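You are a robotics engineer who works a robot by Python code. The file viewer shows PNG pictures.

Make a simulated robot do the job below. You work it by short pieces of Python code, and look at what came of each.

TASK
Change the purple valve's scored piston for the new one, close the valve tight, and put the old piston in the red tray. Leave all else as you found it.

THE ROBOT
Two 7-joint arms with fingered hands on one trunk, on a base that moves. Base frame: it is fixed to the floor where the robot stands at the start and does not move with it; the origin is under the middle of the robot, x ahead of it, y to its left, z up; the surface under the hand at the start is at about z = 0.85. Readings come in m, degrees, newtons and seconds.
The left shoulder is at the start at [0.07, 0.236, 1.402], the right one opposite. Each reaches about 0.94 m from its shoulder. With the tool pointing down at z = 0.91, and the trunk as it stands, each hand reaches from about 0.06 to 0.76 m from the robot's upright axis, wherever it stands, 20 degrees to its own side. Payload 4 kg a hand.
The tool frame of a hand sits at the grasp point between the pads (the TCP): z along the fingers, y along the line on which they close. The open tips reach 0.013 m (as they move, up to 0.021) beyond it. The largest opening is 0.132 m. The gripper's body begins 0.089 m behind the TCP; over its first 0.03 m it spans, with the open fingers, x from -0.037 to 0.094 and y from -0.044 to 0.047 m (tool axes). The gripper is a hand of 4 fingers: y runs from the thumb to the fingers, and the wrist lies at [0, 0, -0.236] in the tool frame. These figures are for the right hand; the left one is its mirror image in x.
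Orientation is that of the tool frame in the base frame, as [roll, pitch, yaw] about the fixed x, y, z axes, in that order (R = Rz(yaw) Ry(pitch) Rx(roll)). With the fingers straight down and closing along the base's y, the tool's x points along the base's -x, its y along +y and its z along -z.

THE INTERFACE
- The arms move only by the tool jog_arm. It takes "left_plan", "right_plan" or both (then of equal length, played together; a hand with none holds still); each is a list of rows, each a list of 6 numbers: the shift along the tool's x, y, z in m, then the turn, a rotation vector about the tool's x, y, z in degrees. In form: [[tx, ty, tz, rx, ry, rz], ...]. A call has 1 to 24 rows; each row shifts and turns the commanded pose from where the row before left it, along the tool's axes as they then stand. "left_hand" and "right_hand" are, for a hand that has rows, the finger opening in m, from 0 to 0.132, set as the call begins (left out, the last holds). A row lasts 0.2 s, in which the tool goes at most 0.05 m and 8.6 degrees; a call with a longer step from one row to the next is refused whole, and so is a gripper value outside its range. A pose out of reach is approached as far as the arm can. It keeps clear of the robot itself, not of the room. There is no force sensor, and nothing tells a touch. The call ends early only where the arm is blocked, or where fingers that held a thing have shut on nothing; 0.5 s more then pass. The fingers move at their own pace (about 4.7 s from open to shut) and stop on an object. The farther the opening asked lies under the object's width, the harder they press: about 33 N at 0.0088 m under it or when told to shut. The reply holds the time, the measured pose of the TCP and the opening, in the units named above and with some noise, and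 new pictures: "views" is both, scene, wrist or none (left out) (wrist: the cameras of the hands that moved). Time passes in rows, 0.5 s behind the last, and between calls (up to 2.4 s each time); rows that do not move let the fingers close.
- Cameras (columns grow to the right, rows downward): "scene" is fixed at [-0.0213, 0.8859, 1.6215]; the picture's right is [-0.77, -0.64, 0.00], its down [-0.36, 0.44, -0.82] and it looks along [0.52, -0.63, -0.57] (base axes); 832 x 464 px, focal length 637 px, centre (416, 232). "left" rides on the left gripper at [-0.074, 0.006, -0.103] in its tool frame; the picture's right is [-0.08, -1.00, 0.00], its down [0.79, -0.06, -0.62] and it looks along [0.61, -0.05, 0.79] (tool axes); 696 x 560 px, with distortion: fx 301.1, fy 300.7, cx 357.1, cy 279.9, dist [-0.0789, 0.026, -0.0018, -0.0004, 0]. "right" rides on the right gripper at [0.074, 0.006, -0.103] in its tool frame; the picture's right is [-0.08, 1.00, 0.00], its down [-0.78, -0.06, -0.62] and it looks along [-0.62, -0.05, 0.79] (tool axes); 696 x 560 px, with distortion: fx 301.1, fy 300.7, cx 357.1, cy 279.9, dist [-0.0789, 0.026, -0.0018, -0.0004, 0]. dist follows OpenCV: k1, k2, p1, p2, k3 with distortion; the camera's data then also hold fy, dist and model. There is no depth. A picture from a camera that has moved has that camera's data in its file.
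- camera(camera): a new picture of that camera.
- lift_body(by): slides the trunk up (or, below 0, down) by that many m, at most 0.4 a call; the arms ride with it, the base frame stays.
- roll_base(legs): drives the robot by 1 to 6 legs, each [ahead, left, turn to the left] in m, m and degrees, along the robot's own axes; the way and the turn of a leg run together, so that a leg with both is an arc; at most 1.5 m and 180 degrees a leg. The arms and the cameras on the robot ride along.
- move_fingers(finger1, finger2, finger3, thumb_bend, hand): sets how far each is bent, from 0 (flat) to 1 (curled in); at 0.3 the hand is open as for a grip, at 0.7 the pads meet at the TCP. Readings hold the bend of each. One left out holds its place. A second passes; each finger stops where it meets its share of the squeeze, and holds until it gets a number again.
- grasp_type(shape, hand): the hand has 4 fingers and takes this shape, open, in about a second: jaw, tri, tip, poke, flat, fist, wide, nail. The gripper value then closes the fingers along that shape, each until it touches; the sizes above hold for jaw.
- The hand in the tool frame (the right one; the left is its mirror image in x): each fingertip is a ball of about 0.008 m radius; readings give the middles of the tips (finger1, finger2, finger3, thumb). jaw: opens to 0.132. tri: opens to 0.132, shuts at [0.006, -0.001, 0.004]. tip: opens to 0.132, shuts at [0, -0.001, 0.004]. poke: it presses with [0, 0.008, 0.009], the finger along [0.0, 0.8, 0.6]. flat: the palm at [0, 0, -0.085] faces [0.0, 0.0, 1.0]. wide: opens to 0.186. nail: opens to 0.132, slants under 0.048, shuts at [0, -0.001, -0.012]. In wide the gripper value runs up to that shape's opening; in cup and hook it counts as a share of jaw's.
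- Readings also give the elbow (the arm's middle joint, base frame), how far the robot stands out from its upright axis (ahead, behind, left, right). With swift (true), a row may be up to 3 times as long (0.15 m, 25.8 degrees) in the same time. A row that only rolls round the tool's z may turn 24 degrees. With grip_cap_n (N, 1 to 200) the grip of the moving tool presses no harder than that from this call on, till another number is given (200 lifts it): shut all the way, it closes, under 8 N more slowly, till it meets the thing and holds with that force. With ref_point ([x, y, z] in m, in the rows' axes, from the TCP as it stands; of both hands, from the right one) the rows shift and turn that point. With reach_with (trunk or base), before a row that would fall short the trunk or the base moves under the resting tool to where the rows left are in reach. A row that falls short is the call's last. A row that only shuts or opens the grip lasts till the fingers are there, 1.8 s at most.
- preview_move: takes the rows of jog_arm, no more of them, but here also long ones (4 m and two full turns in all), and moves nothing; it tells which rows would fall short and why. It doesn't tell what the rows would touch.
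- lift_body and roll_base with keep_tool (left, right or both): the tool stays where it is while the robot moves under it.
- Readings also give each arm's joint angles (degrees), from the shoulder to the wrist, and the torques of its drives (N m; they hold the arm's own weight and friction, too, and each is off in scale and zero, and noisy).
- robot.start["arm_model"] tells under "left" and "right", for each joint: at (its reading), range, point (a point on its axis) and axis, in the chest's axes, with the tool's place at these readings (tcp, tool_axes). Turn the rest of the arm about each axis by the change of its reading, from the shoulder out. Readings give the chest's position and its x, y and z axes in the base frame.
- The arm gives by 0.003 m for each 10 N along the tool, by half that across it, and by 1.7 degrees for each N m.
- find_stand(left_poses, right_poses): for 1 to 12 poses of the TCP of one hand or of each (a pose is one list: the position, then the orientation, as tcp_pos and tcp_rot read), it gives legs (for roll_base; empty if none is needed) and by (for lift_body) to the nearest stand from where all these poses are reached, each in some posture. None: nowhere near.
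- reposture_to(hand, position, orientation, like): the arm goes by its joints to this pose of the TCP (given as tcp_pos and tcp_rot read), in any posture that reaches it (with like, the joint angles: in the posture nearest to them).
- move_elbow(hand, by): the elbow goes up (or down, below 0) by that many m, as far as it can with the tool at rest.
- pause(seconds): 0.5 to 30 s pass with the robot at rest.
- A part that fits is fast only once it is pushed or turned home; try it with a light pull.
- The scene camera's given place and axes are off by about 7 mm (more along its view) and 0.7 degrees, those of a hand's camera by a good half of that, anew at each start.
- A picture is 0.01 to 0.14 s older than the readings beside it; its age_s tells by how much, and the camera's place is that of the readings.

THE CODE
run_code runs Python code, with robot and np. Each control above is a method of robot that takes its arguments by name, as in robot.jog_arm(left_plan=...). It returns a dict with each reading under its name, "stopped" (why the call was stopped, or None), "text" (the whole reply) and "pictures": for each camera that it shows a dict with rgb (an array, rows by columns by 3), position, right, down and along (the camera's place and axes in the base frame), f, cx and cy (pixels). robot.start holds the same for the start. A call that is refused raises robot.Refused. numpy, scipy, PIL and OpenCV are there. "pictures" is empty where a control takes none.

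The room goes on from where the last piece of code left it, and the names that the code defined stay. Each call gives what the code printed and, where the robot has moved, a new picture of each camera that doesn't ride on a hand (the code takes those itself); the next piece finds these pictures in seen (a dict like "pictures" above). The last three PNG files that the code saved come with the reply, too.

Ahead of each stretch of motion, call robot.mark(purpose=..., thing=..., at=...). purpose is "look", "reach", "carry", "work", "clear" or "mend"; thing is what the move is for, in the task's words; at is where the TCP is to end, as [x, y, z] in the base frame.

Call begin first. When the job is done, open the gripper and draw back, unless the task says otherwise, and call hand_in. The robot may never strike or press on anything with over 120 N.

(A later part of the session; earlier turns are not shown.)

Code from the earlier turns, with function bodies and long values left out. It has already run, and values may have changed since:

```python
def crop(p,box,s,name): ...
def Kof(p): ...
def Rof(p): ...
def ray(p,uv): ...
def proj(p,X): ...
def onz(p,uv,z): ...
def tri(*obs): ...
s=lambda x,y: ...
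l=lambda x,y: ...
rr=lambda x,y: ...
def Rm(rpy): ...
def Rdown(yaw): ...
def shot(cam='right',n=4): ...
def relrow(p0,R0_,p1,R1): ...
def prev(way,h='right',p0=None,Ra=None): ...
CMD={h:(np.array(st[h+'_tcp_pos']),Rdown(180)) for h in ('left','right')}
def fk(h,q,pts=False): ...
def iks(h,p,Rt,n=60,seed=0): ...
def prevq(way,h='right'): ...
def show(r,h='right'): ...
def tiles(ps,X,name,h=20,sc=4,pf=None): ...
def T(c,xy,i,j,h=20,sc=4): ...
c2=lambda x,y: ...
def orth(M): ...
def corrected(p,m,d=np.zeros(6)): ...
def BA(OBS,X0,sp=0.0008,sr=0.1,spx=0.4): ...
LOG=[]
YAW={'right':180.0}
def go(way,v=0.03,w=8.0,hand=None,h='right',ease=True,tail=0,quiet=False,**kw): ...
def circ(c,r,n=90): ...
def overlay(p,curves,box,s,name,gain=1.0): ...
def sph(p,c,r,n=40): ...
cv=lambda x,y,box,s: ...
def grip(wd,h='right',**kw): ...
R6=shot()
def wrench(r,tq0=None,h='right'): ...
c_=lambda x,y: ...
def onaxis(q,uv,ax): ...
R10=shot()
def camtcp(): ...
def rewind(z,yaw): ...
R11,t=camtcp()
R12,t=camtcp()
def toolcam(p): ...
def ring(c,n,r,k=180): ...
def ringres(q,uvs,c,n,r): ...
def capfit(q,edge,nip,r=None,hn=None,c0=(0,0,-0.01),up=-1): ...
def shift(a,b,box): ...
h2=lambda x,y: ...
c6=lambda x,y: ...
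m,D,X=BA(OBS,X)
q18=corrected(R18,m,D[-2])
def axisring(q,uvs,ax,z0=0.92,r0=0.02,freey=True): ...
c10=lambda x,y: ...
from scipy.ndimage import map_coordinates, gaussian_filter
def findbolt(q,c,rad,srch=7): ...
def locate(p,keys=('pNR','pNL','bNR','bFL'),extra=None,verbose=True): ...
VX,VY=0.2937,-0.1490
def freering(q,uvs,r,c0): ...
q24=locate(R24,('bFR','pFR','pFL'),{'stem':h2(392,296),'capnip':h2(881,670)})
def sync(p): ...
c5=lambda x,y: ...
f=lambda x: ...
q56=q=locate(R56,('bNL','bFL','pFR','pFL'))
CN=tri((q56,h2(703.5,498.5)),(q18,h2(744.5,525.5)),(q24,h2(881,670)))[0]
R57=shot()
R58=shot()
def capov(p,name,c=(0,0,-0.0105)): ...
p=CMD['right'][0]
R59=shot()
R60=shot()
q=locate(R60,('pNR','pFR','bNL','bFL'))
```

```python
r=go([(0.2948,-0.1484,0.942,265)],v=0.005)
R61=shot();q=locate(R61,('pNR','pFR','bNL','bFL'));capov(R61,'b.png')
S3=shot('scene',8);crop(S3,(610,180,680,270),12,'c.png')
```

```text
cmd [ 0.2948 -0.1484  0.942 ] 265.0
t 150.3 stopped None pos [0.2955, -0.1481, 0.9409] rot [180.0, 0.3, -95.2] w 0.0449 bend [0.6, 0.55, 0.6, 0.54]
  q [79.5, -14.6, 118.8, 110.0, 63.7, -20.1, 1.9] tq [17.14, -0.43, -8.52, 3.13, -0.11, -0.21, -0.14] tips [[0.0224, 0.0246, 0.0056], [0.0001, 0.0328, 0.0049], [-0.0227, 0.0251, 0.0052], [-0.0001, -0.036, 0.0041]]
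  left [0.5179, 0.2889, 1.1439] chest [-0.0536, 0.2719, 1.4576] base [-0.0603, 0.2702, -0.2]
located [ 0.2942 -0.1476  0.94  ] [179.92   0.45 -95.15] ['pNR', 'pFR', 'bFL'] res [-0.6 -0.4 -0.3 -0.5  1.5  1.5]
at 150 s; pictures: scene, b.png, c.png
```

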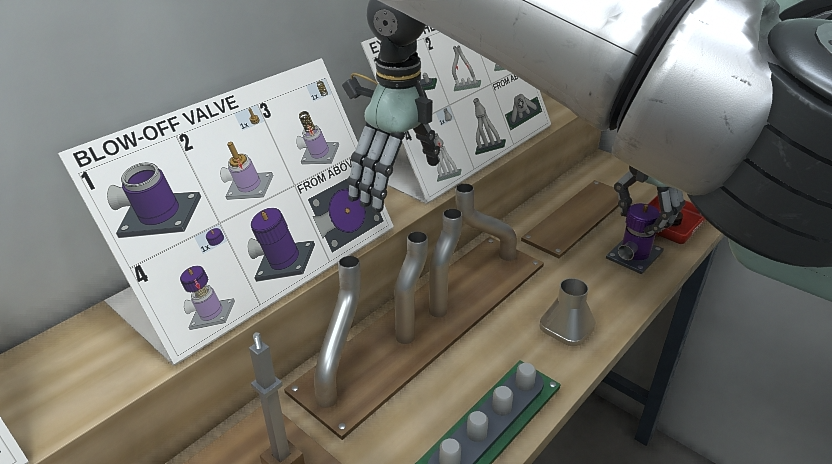

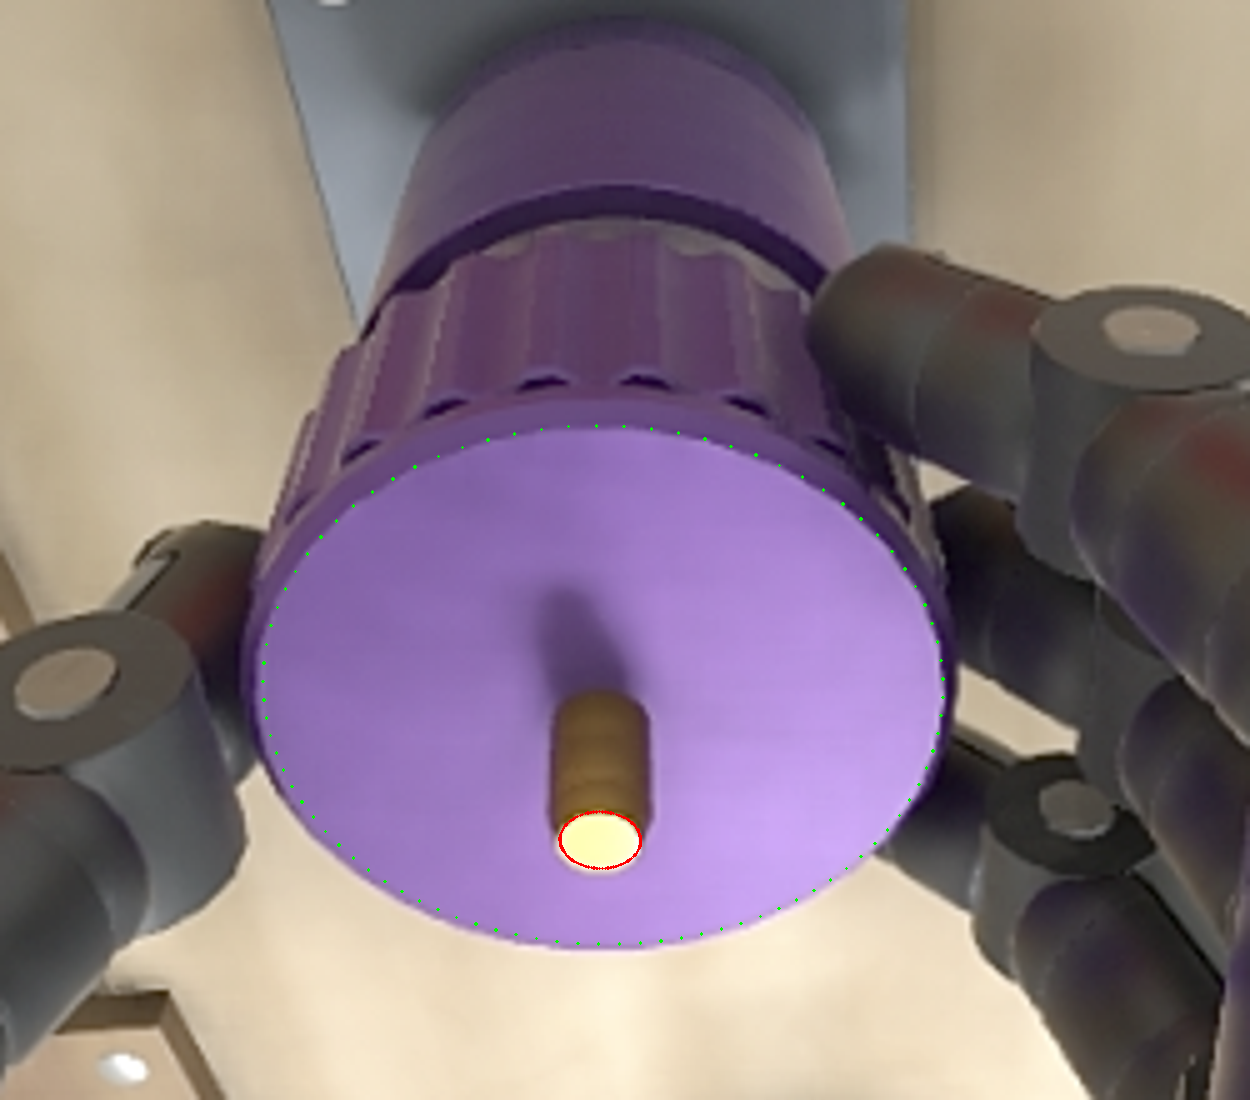

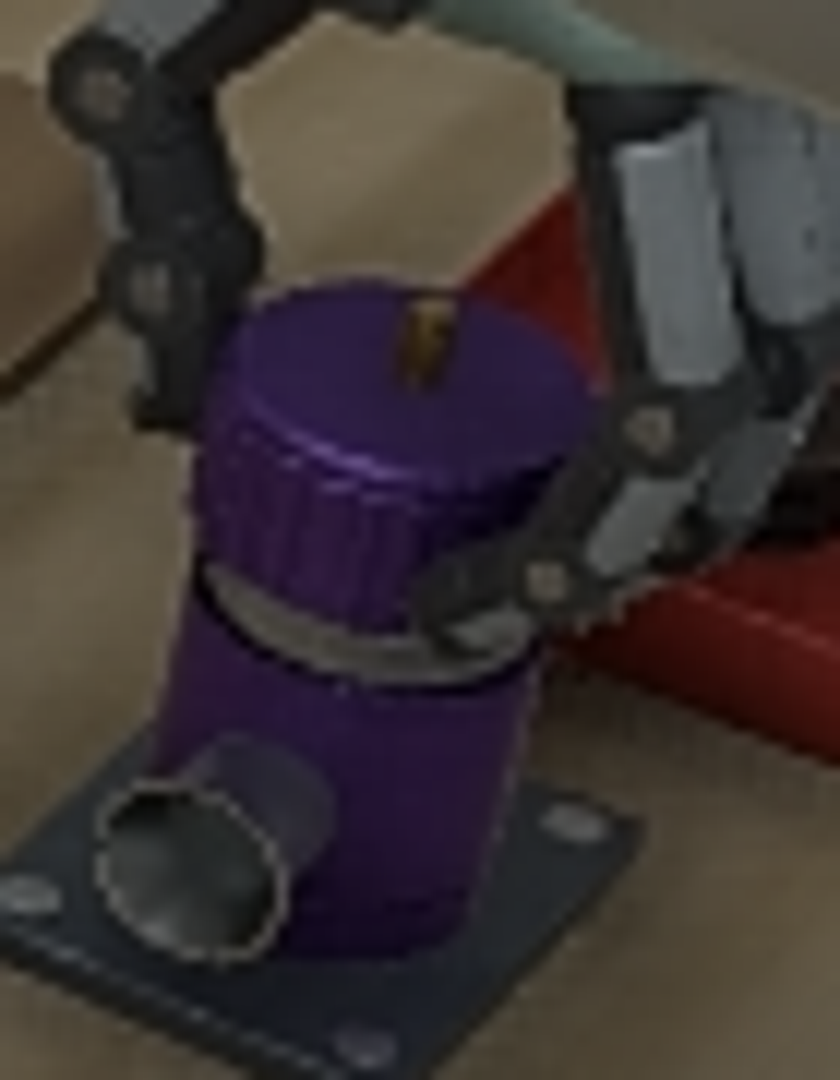

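```python
q=locate(R61,('pNR','pFR'),{'bNL':cv(122,1068,(230,150),5)})
print('cap bottom centre',q['tcp']+q['Rt']@[0,0,0.0185],'axis',VX,VY)
overlay(q,[circ([VX,VY,0.9096],0.0275),circ([VX,VY,0.9096],0.025),circ([VX,VY,q['tcp'][2]+0.0107],0.0275)],(230,150,480,370),5,'a.png',1.3)
```

```text
located [ 0.2997 -0.1449  0.9155] [179.24  -0.53 -97.26] ['pNR', 'pFR', 'bNL'] res [  9.6   2.1  -2.8   8.5 -11.8 -18. ]
cap bottom centre [ 0.2994 -0.145   0.897 ] axis 0.2937 -0.149
at 150 s; pictures: a.png
```

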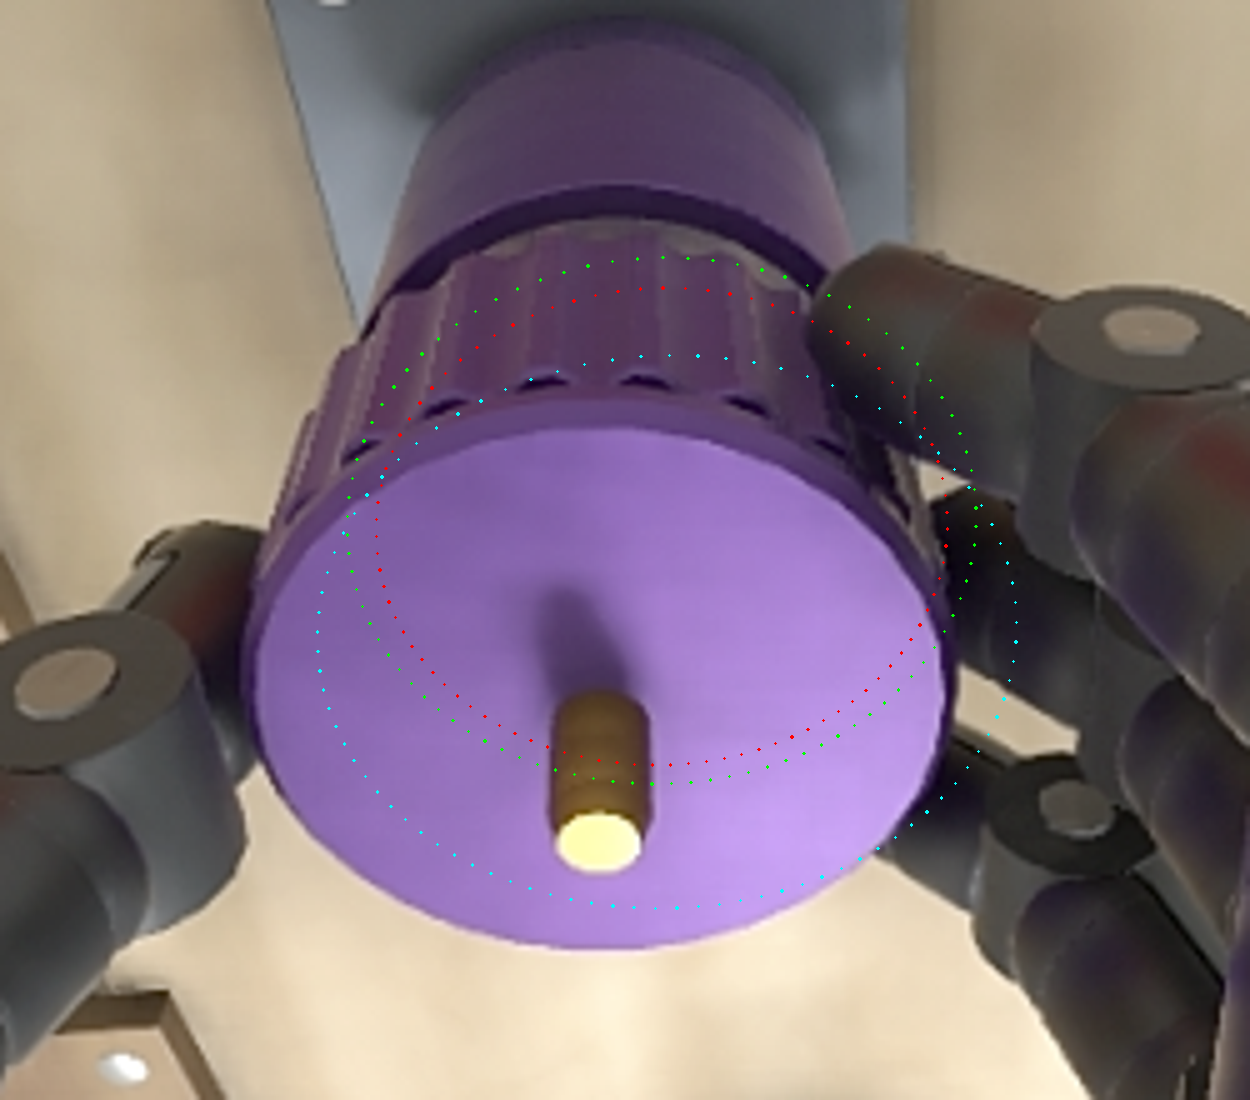

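```python
q=locate(R61,('pNR','pFR'))
print('cap bottom centre',q['tcp']+q['Rt']@[0,0,0.0185],'axis',VX,VY)
overlay(q,[circ([VX,VY,0.9096],0.0275),circ([VX,VY,0.9096],0.025),circ([VX,VY,q['tcp'][2]+0.0107],0.0275)],(230,150,480,370),5,'a.png',1.3)
```

```text
located [ 0.2947 -0.1477  0.9394] [179.88   0.41 -95.42] ['pNR', 'pFR'] res [-0.1 -0.2  0.1  0.3]
cap bottom centre [ 0.2947 -0.1476  0.9209] axis 0.2937 -0.149
at 150 s; pictures: a.png
```

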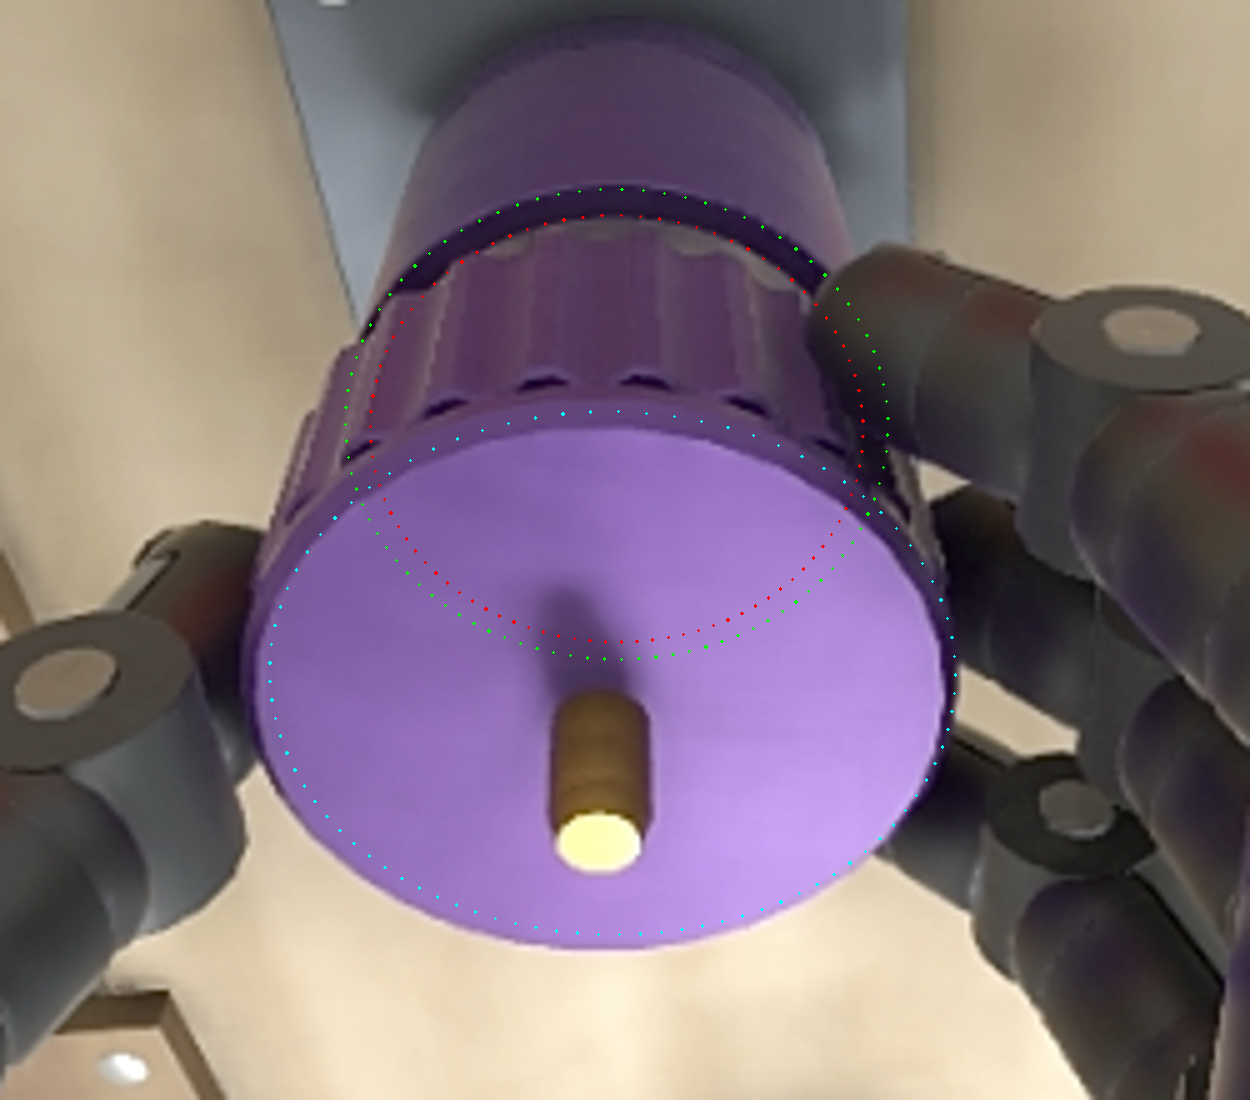

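```python
r=go([(0.2940,-0.1495,0.9415,265),(0.2940,-0.1495,0.9328,265)],v=0.0016,ease=False)
R62=shot();q=locate(R62,('pNR','pFR'));capov(R62,'b.png')
S3=shot('scene',8);crop(S3,(610,180,680,270),12,'c.png')
```

```text
cmd [ 0.294  -0.1495  0.9328] 265.0
t 152.4 stopped None pos [0.2921, -0.1487, 0.9316] rot [179.8, 0.3, -95.2] w 0.0449 bend [0.6, 0.55, 0.6, 0.54]
  q [78.7, -14.2, 119.1, 108.9, 63.0, -20.4, 2.6] tq [18.26, 0.91, -9.75, 1.68, -0.41, -0.78, -0.1] tips [[0.0224, 0.0246, 0.0056], [0.0001, 0.0328, 0.0049], [-0.0227, 0.0251, 0.0052], [-0.0001, -0.036, 0.0041]]
  left [0.5177, 0.2891, 1.1441] chest [-0.0541, 0.2722, 1.4576] base [-0.0603, 0.2702, -0.2]
located [ 0.2932 -0.1483  0.9325] [179.82   0.25 -95.27] ['pNR', 'pFR'] res [-0.1  0.1  0.1 -0. ]
at 152 s; pictures: scene, b.png, c.png
```

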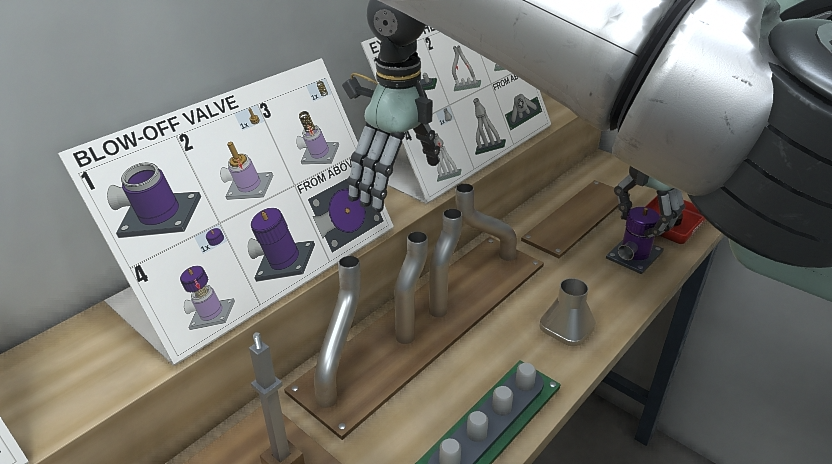

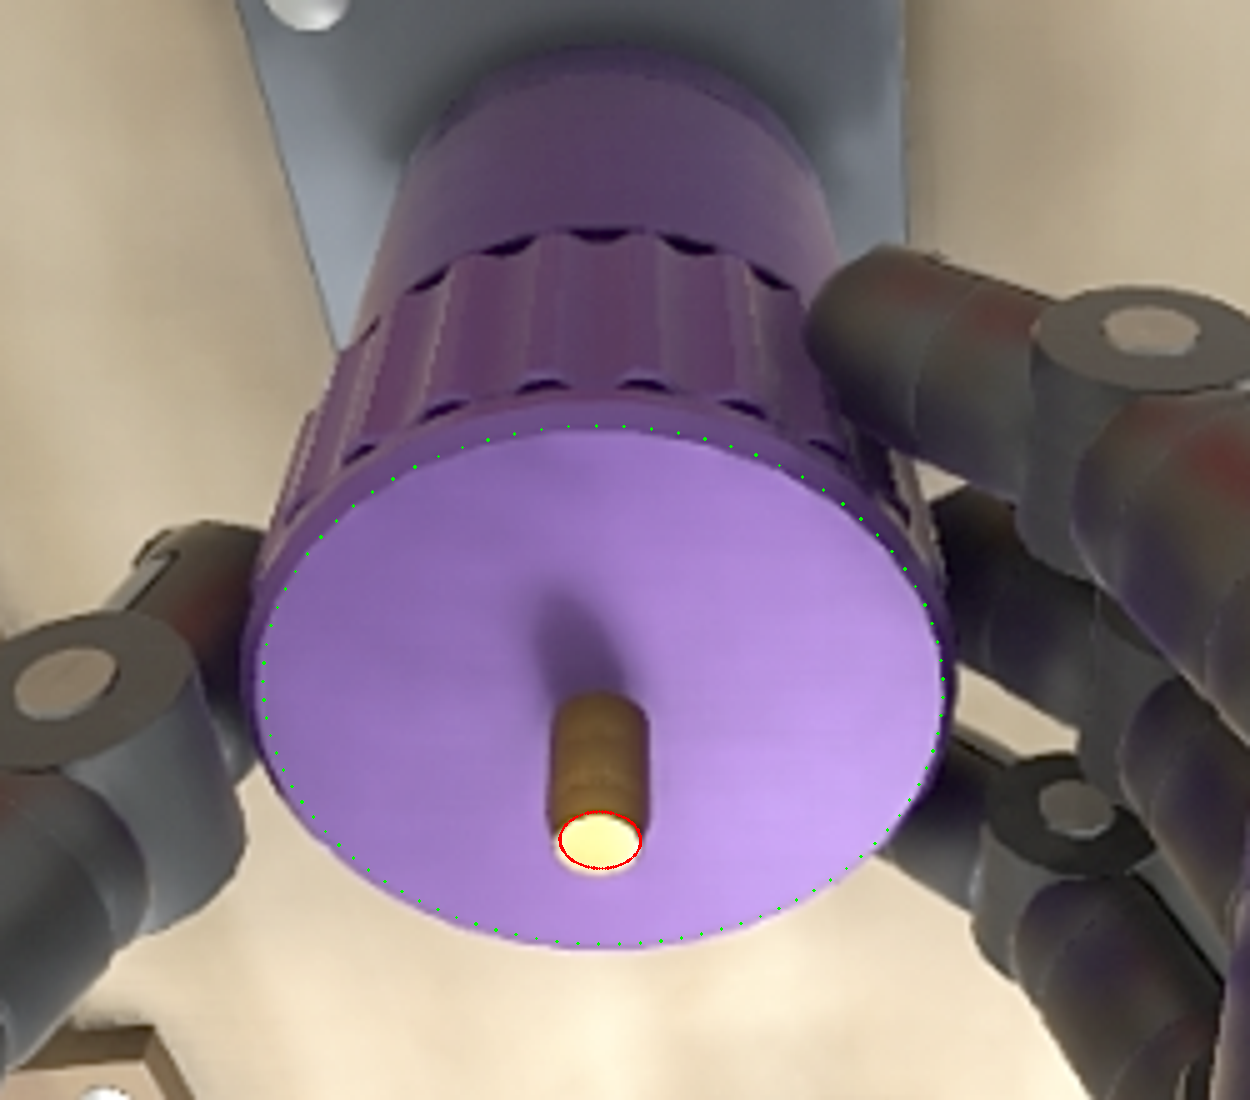

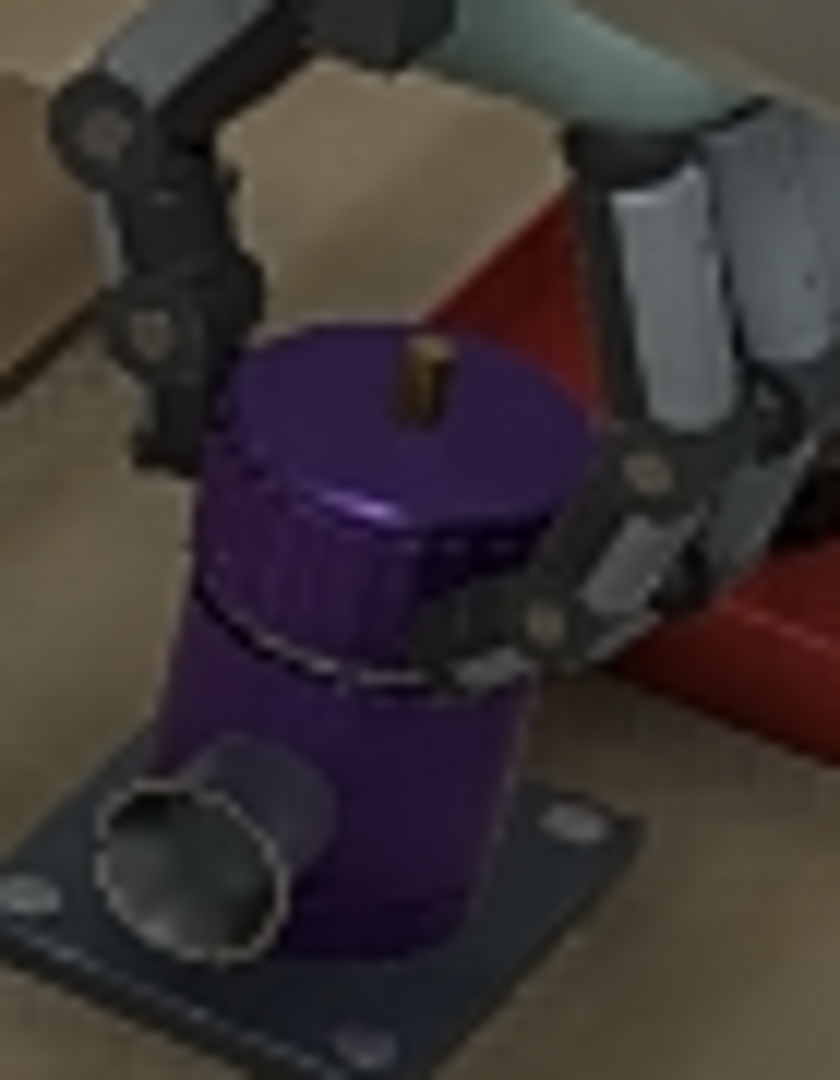

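```python
robot.mark(purpose='work',thing="purple valve's cap",at=[VX,VY,0.928])
CX,CY=0.2942,-0.1490
r=go([(CX,CY,0.9321,240),(CX,CY,0.9315,93)],w=11)
R63=shot();q=locate(R63,('pNL','pFL','bNR'));capov(R63,'b.png')
S3=shot('scene',8);crop(S3,(610,180,680,270),12,'c.png')
```

```text
cmd [ 0.2942 -0.149   0.9315] 93.0
t 156.3 stopped None pos [0.2953, -0.1504, 0.9314] rot [179.9, -0.1, 92.8] w 0.0449 bend [0.6, 0.55, 0.6, 0.54]
  q [93.0, -2.6, 138.1, 111.1, 43.3, -13.1, 165.4] tq [15.51, -1.35, -5.06, 2.92, 0.57, 0.51, -0.06] tips [[0.0236, 0.0245, 0.005], [0.0001, 0.0328, 0.0049], [-0.0227, 0.0251, 0.0052], [-0.0001, -0.036, 0.0041]]
  left [0.5179, 0.2885, 1.1441] chest [-0.0536, 0.2714, 1.4571] base [-0.0603, 0.2702, -0.2]
located [ 0.2937 -0.1493  0.9307] [179.71   0.07  92.77] ['pNL', 'pFL'] res [-0.2  0.3  0.1 -0.3]
at 156 s; pictures: scene, b.png, c.png
```

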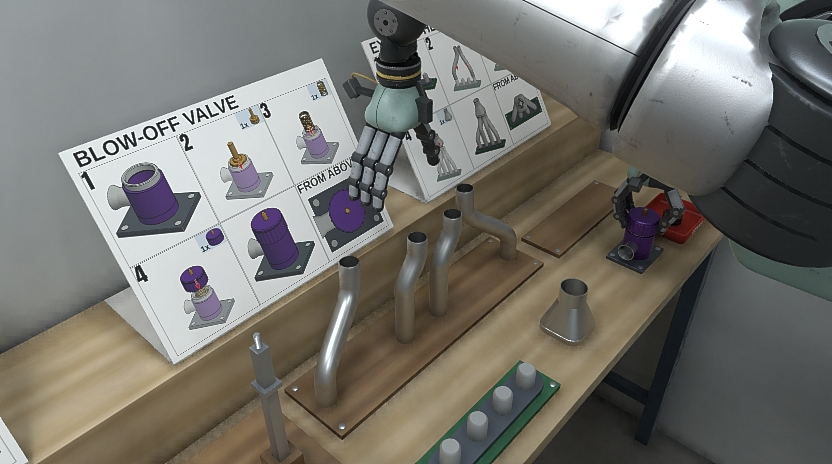

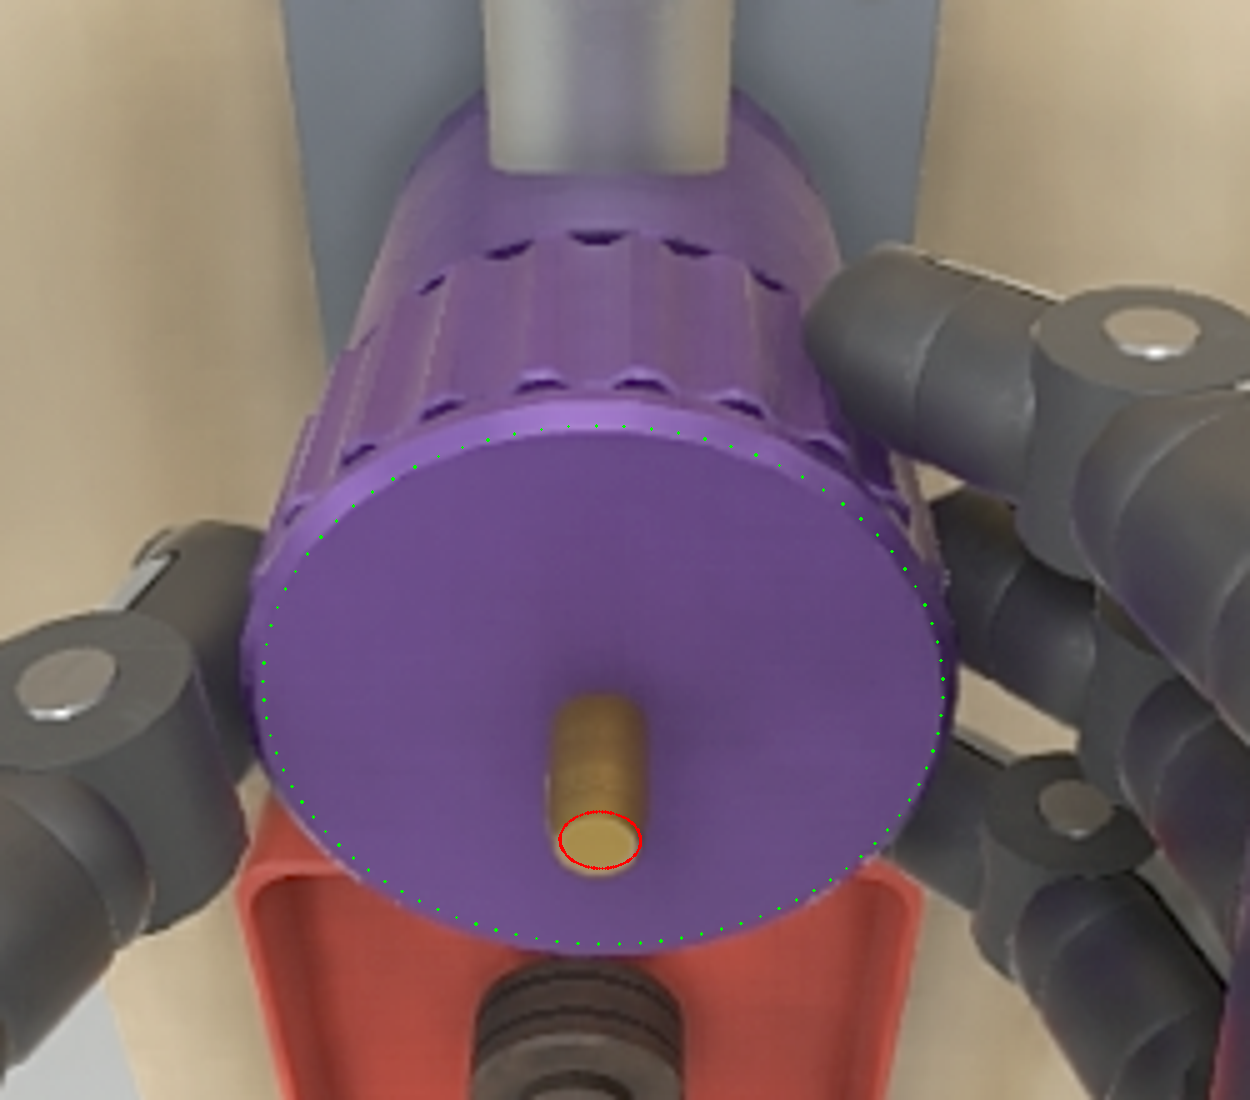

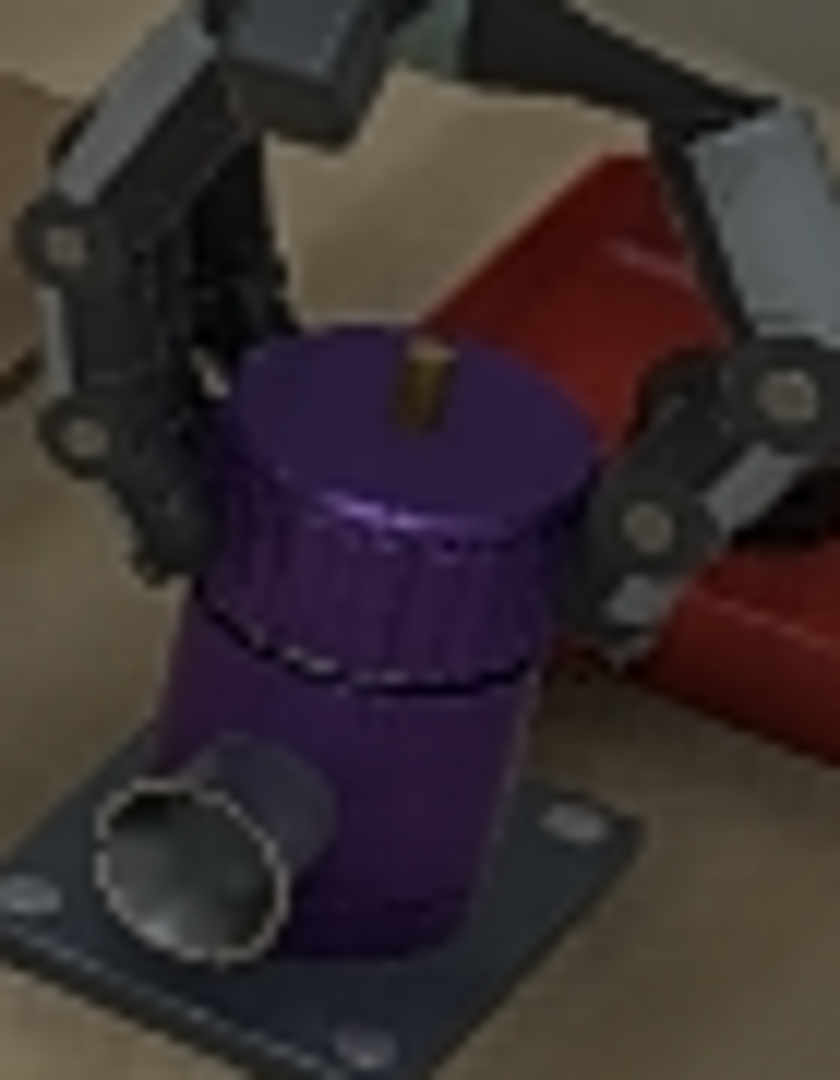

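```python
def nipz(q):
    a=q['rgb'].astype(float);box=(330,295,372,340);s=a[box[1]:box[3],box[0]:box[2]]
    g=(s[...,0]+s[...,1])/2*((s[...,0]>s[...,2]*1.05));g=gaussian_filter(g,2.5);v,u=np.unravel_index(g.argmax(),g.shape)
    w=np.clip(g-0.85*g.max(),0,None);vv,uu=np.mgrid[:g.shape[0],:g.shape[1]];uv=((w*uu).sum()/w.sum()+box[0],(w*vv).sum()/w.sum()+box[1])
    return onaxis(q,uv,(VX,VY))
for nm,p in (('tight',R6),('345',R10),('690',R11),('1035',R12),('now',R63)): print(nm,nipz(locate(p,('pNL','pFL'),verbose=False)))
def windback(z,yaw=436):
    go([(CX,CY,z,YAW['right'])],hand=0.074,tail=3,quiet=True)
    p=shot();print('released',LOG[-1][1]['right_width'],nipz(locate(p,('pNL','pFL'),verbose=False)))
    if LOG[-1][1]['right_width']<0.068: grip(0.074)
    go([(CX,CY,z,yaw)],w=20);return p
R64=windback(0.9325)
r=grip(0.0,grip_cap_n=200)
R65=shot();q=locate(R65,('pNL','pFL'));print(nipz(q));capov(R65,'a.png')
r=go([(CX,CY,0.9308,93)],w=15)
R66=shot();q=locate(R66,('pNL','pFL'));print(nipz(q));capov(R66,'b.png')
S3=shot('scene',8);crop(S3,(610,180,680,270),12,'c.png')
```

```text
tight [ 0.294  -0.149   0.9519]
345 [ 0.2936 -0.149   0.9531]
690 [ 0.2938 -0.149   0.9551]
1035 [ 0.2932 -0.149   0.9559]
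now [ 0.2932 -0.149   0.955 ]
released 0.0736 [ 0.2937 -0.149   0.9559]
cmd [ 0.2942 -0.149   0.9325] 436.0
t 161.7 stopped None pos [0.294, -0.1486, 0.9323] rot [-179.9, 0.1, 76.3] w 0.0756 bend [0.48, 0.47, 0.47, 0.48]
  q [73.0, -17.4, 111.8, 108.4, 69.0, -23.8, -166.0] tq [16.51, 0.69, -8.85, 3.02, -0.03, -0.17, -0.11] tips [[0.0232, 0.0452, 0.0048], [-0.0003, 0.0444, 0.0056], [-0.0227, 0.0451, 0.0043], [-0.0005, -0.0471, 0.0038]]
  left [0.5178, 0.2891, 1.144] chest [-0.0538, 0.2734, 1.4571] base [-0.0603, 0.2702, -0.2]
t 164.0 stopped None pos [0.2939, -0.1482, 0.9323] rot [-180.0, 0.1, 75.8] w 0.0462 bend [0.61, 0.54, 0.6, 0.54]
  q [73.0, -17.5, 111.9, 108.5, 68.9, -23.9, -165.6] tq [17.11, 0.23, -9.41, 3.41, -0.22, -0.13, -0.18] tips [[0.0233, 0.0234, 0.0038], [-0.0005, 0.0342, 0.0055], [-0.0228, 0.0247, 0.006], [-0.0002, -0.0354, 0.0032]]
  left [0.5177, 0.289, 1.144] chest [-0.0538, 0.2733, 1.457] base [-0.0603, 0.2702, -0.2]
located [ 0.2935 -0.1478  0.9315] [-179.87    0.1    75.84] ['pNL', 'pFL'] res [-0.1 -0.3 -0.1  0.2]
[ 0.2938 -0.149   0.9558]
cmd [ 0.2942 -0.149   0.9308] 93.0
t 169.2 stopped None pos [0.2941, -0.1492, 0.93] rot [-179.9, -0.2, 92.8] w 0.0452 bend [0.61, 0.55, 0.6, 0.54]
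  q [91.5, -4.1, 136.2, 110.7, 45.6, -13.3, 166.6] tq [17.25, -0.68, -6.28, 1.12, 0.25, -0.35, -0.12] tips [[0.0235, 0.0232, 0.0051], [-0.0005, 0.0342, 0.0055], [-0.0228, 0.0247, 0.006], [-0.0002, -0.0354, 0.0032]]
  left [0.5177, 0.2891, 1.144] chest [-0.0542, 0.2734, 1.4571] base [-0.0603, 0.2702, -0.2]
located [ 0.2931 -0.1478  0.93  ] [-179.87   -0.28   92.82] ['pNL', 'pFL'] res [-0.   0.4  0.  -0.4]
[ 0.2934 -0.149   0.9544]
at 169 s; pictures: scene, a.png, b.png, c.png
```

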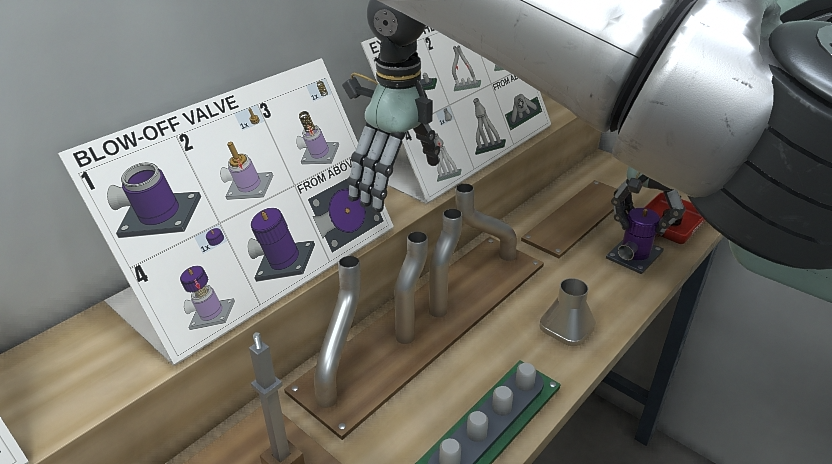

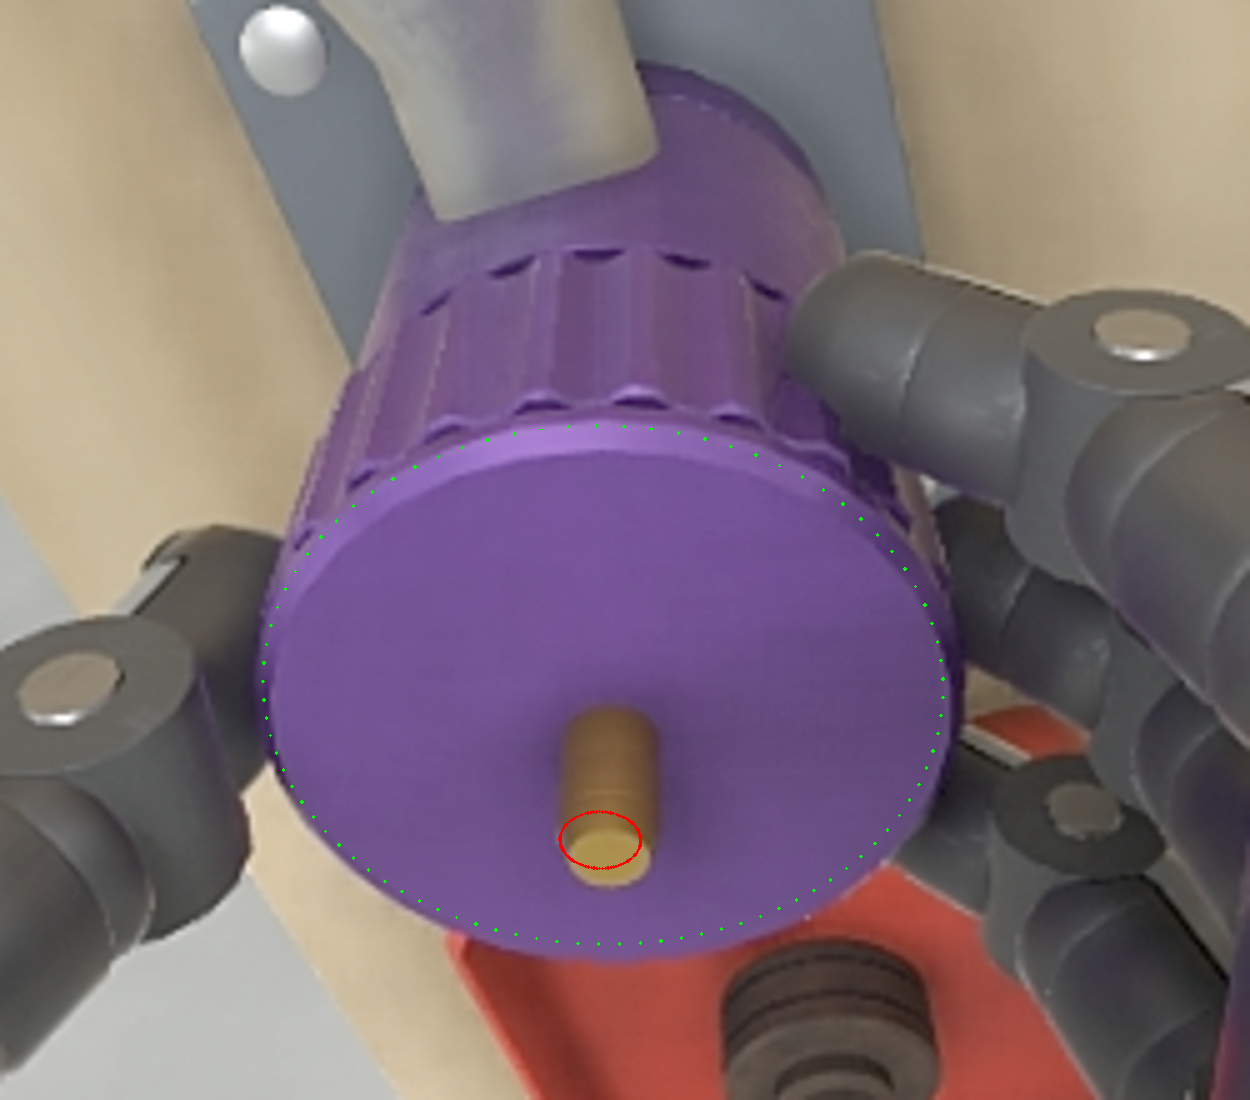

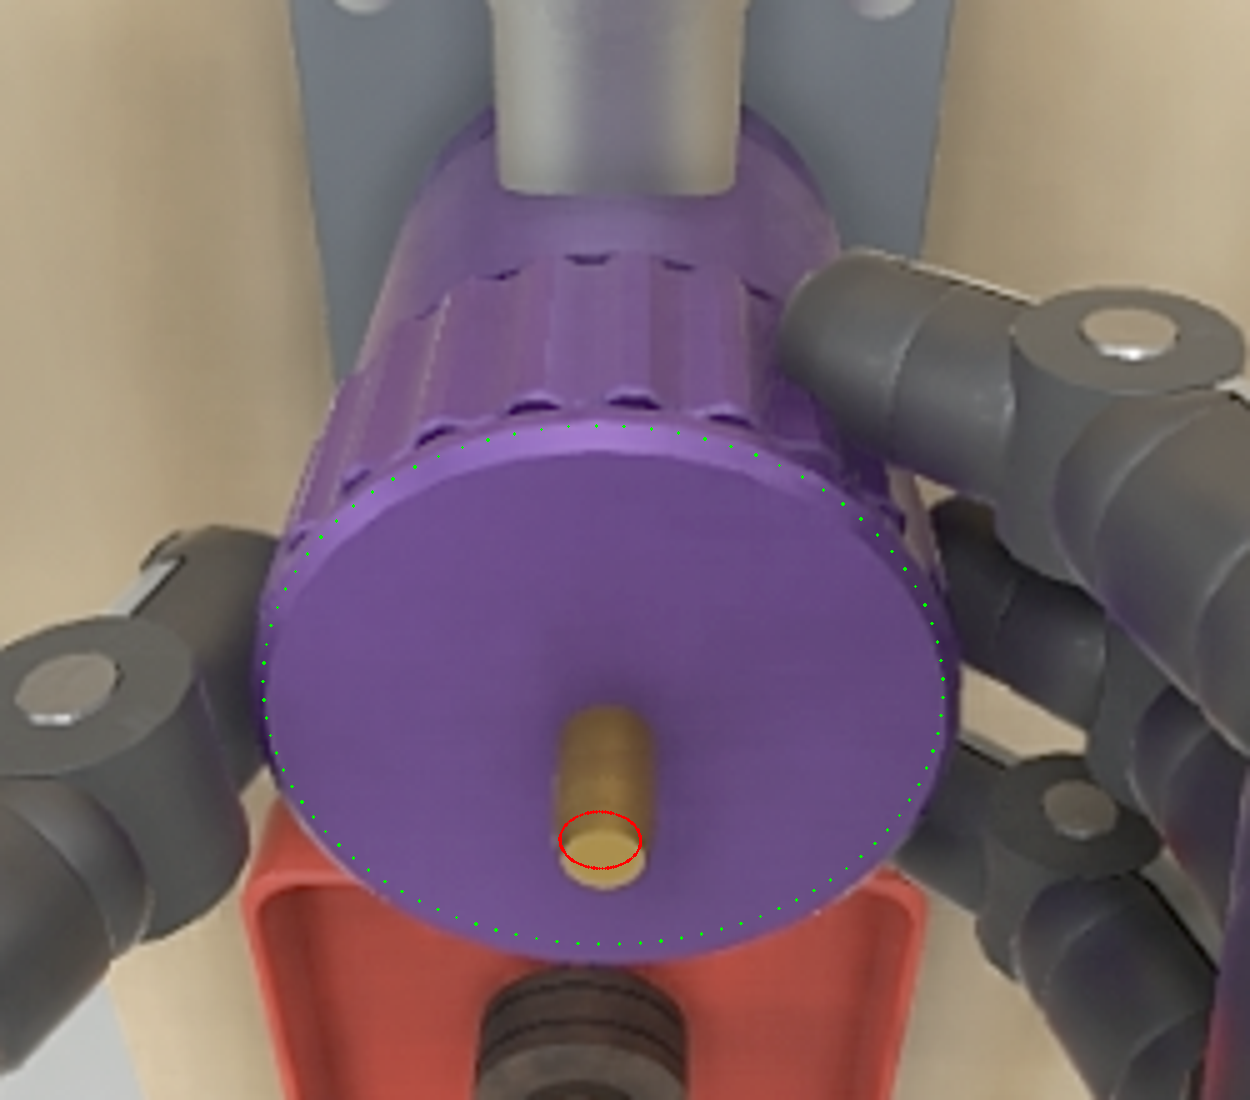

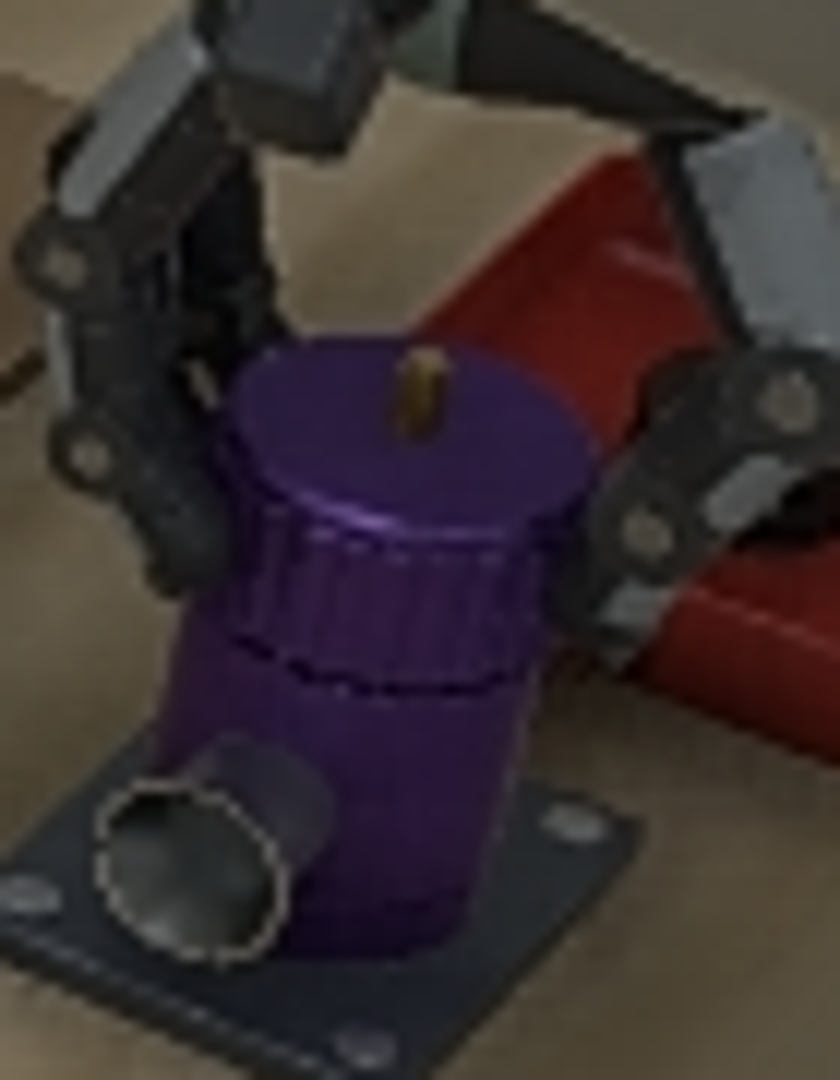

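```python
CY=-0.1497
R67=windback(0.931)
r=grip(0.0)
R68=shot();q=locate(R68,('pNL','pFL'));print(nipz(q));capov(R68,'a.png')
r=go([(CX,CY,0.9293,93)],w=15)
R69=shot();q=locate(R69,('pNL','pFL'));print(nipz(q));capov(R69,'b.png')
S3=shot('scene',8);crop(S3,(610,180,680,270),12,'c.png')
```

```text
released 0.0753 [ 0.2934 -0.149   0.9544]
cmd [ 0.2942 -0.1497  0.931 ] 436.0
t 175.6 stopped None pos [0.2948, -0.1495, 0.9311] rot [-179.8, -0.2, 76.2] w 0.0753 bend [0.48, 0.48, 0.48, 0.47]
  q [70.6, -17.9, 109.2, 107.4, 71.3, -25.1, -164.9] tq [16.64, 0.76, -9.05, 3.16, 0.06, -0.22, -0.14] tips [[0.024, 0.0449, 0.0046], [-0.0002, 0.0451, 0.0049], [-0.0232, 0.0451, 0.0057], [-0.0001, -0.0474, 0.0036]]
  left [0.5179, 0.2891, 1.144] chest [-0.0538, 0.2733, 1.4576] base [-0.0603, 0.2702, -0.2]
t 178.0 stopped None pos [0.2947, -0.1497, 0.9307] rot [-179.8, -0.2, 76.2] w 0.0449 bend [0.61, 0.55, 0.6, 0.54]
  q [70.6, -17.9, 109.3, 107.5, 71.2, -25.2, -164.9] tq [16.87, -0.1, -9.14, 3.42, 0.07, -0.26, -0.18] tips [[0.0236, 0.0235, 0.0051], [0.0008, 0.0334, 0.0041], [-0.0235, 0.0257, 0.0047], [0.0004, -0.0352, 0.0029]]
  left [0.5179, 0.2889, 1.144] chest [-0.0537, 0.2732, 1.4576] base [-0.0603, 0.2702, -0.2]
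located [ 0.2938 -0.1482  0.9288] [-179.74   -0.23   76.27] ['pNL', 'pFL'] res [-0. -0. -0.  0.]
[ 0.2938 -0.1491  0.9541]
cmd [ 0.2942 -0.1497  0.9293] 93.0
t 183.2 stopped None pos [0.2941, -0.1495, 0.9286] rot [179.9, -0.2, 92.8] w 0.0452 bend [0.61, 0.55, 0.6, 0.54]
  q [91.7, -3.1, 137.3, 110.4, 44.5, -13.4, 166.0] tq [18.42, 0.59, -8.56, 0.79, -0.95, -0.5, -0.09] tips [[0.0229, 0.0239, 0.0049], [0.0008, 0.0334, 0.0041], [-0.0235, 0.0257, 0.0047], [0.0004, -0.0352, 0.0029]]
  left [0.518, 0.2892, 1.1438] chest [-0.0531, 0.2729, 1.4577] base [-0.0602, 0.2702, -0.2]
located [ 0.2929 -0.1481  0.9275] [179.91  -0.15  92.9 ] ['pNL', 'pFL'] res [-0.2  0.7  0.2 -0.8]
[ 0.2932 -0.149   0.9524]
at 183 s; pictures: scene, a.png, b.png, c.png
```

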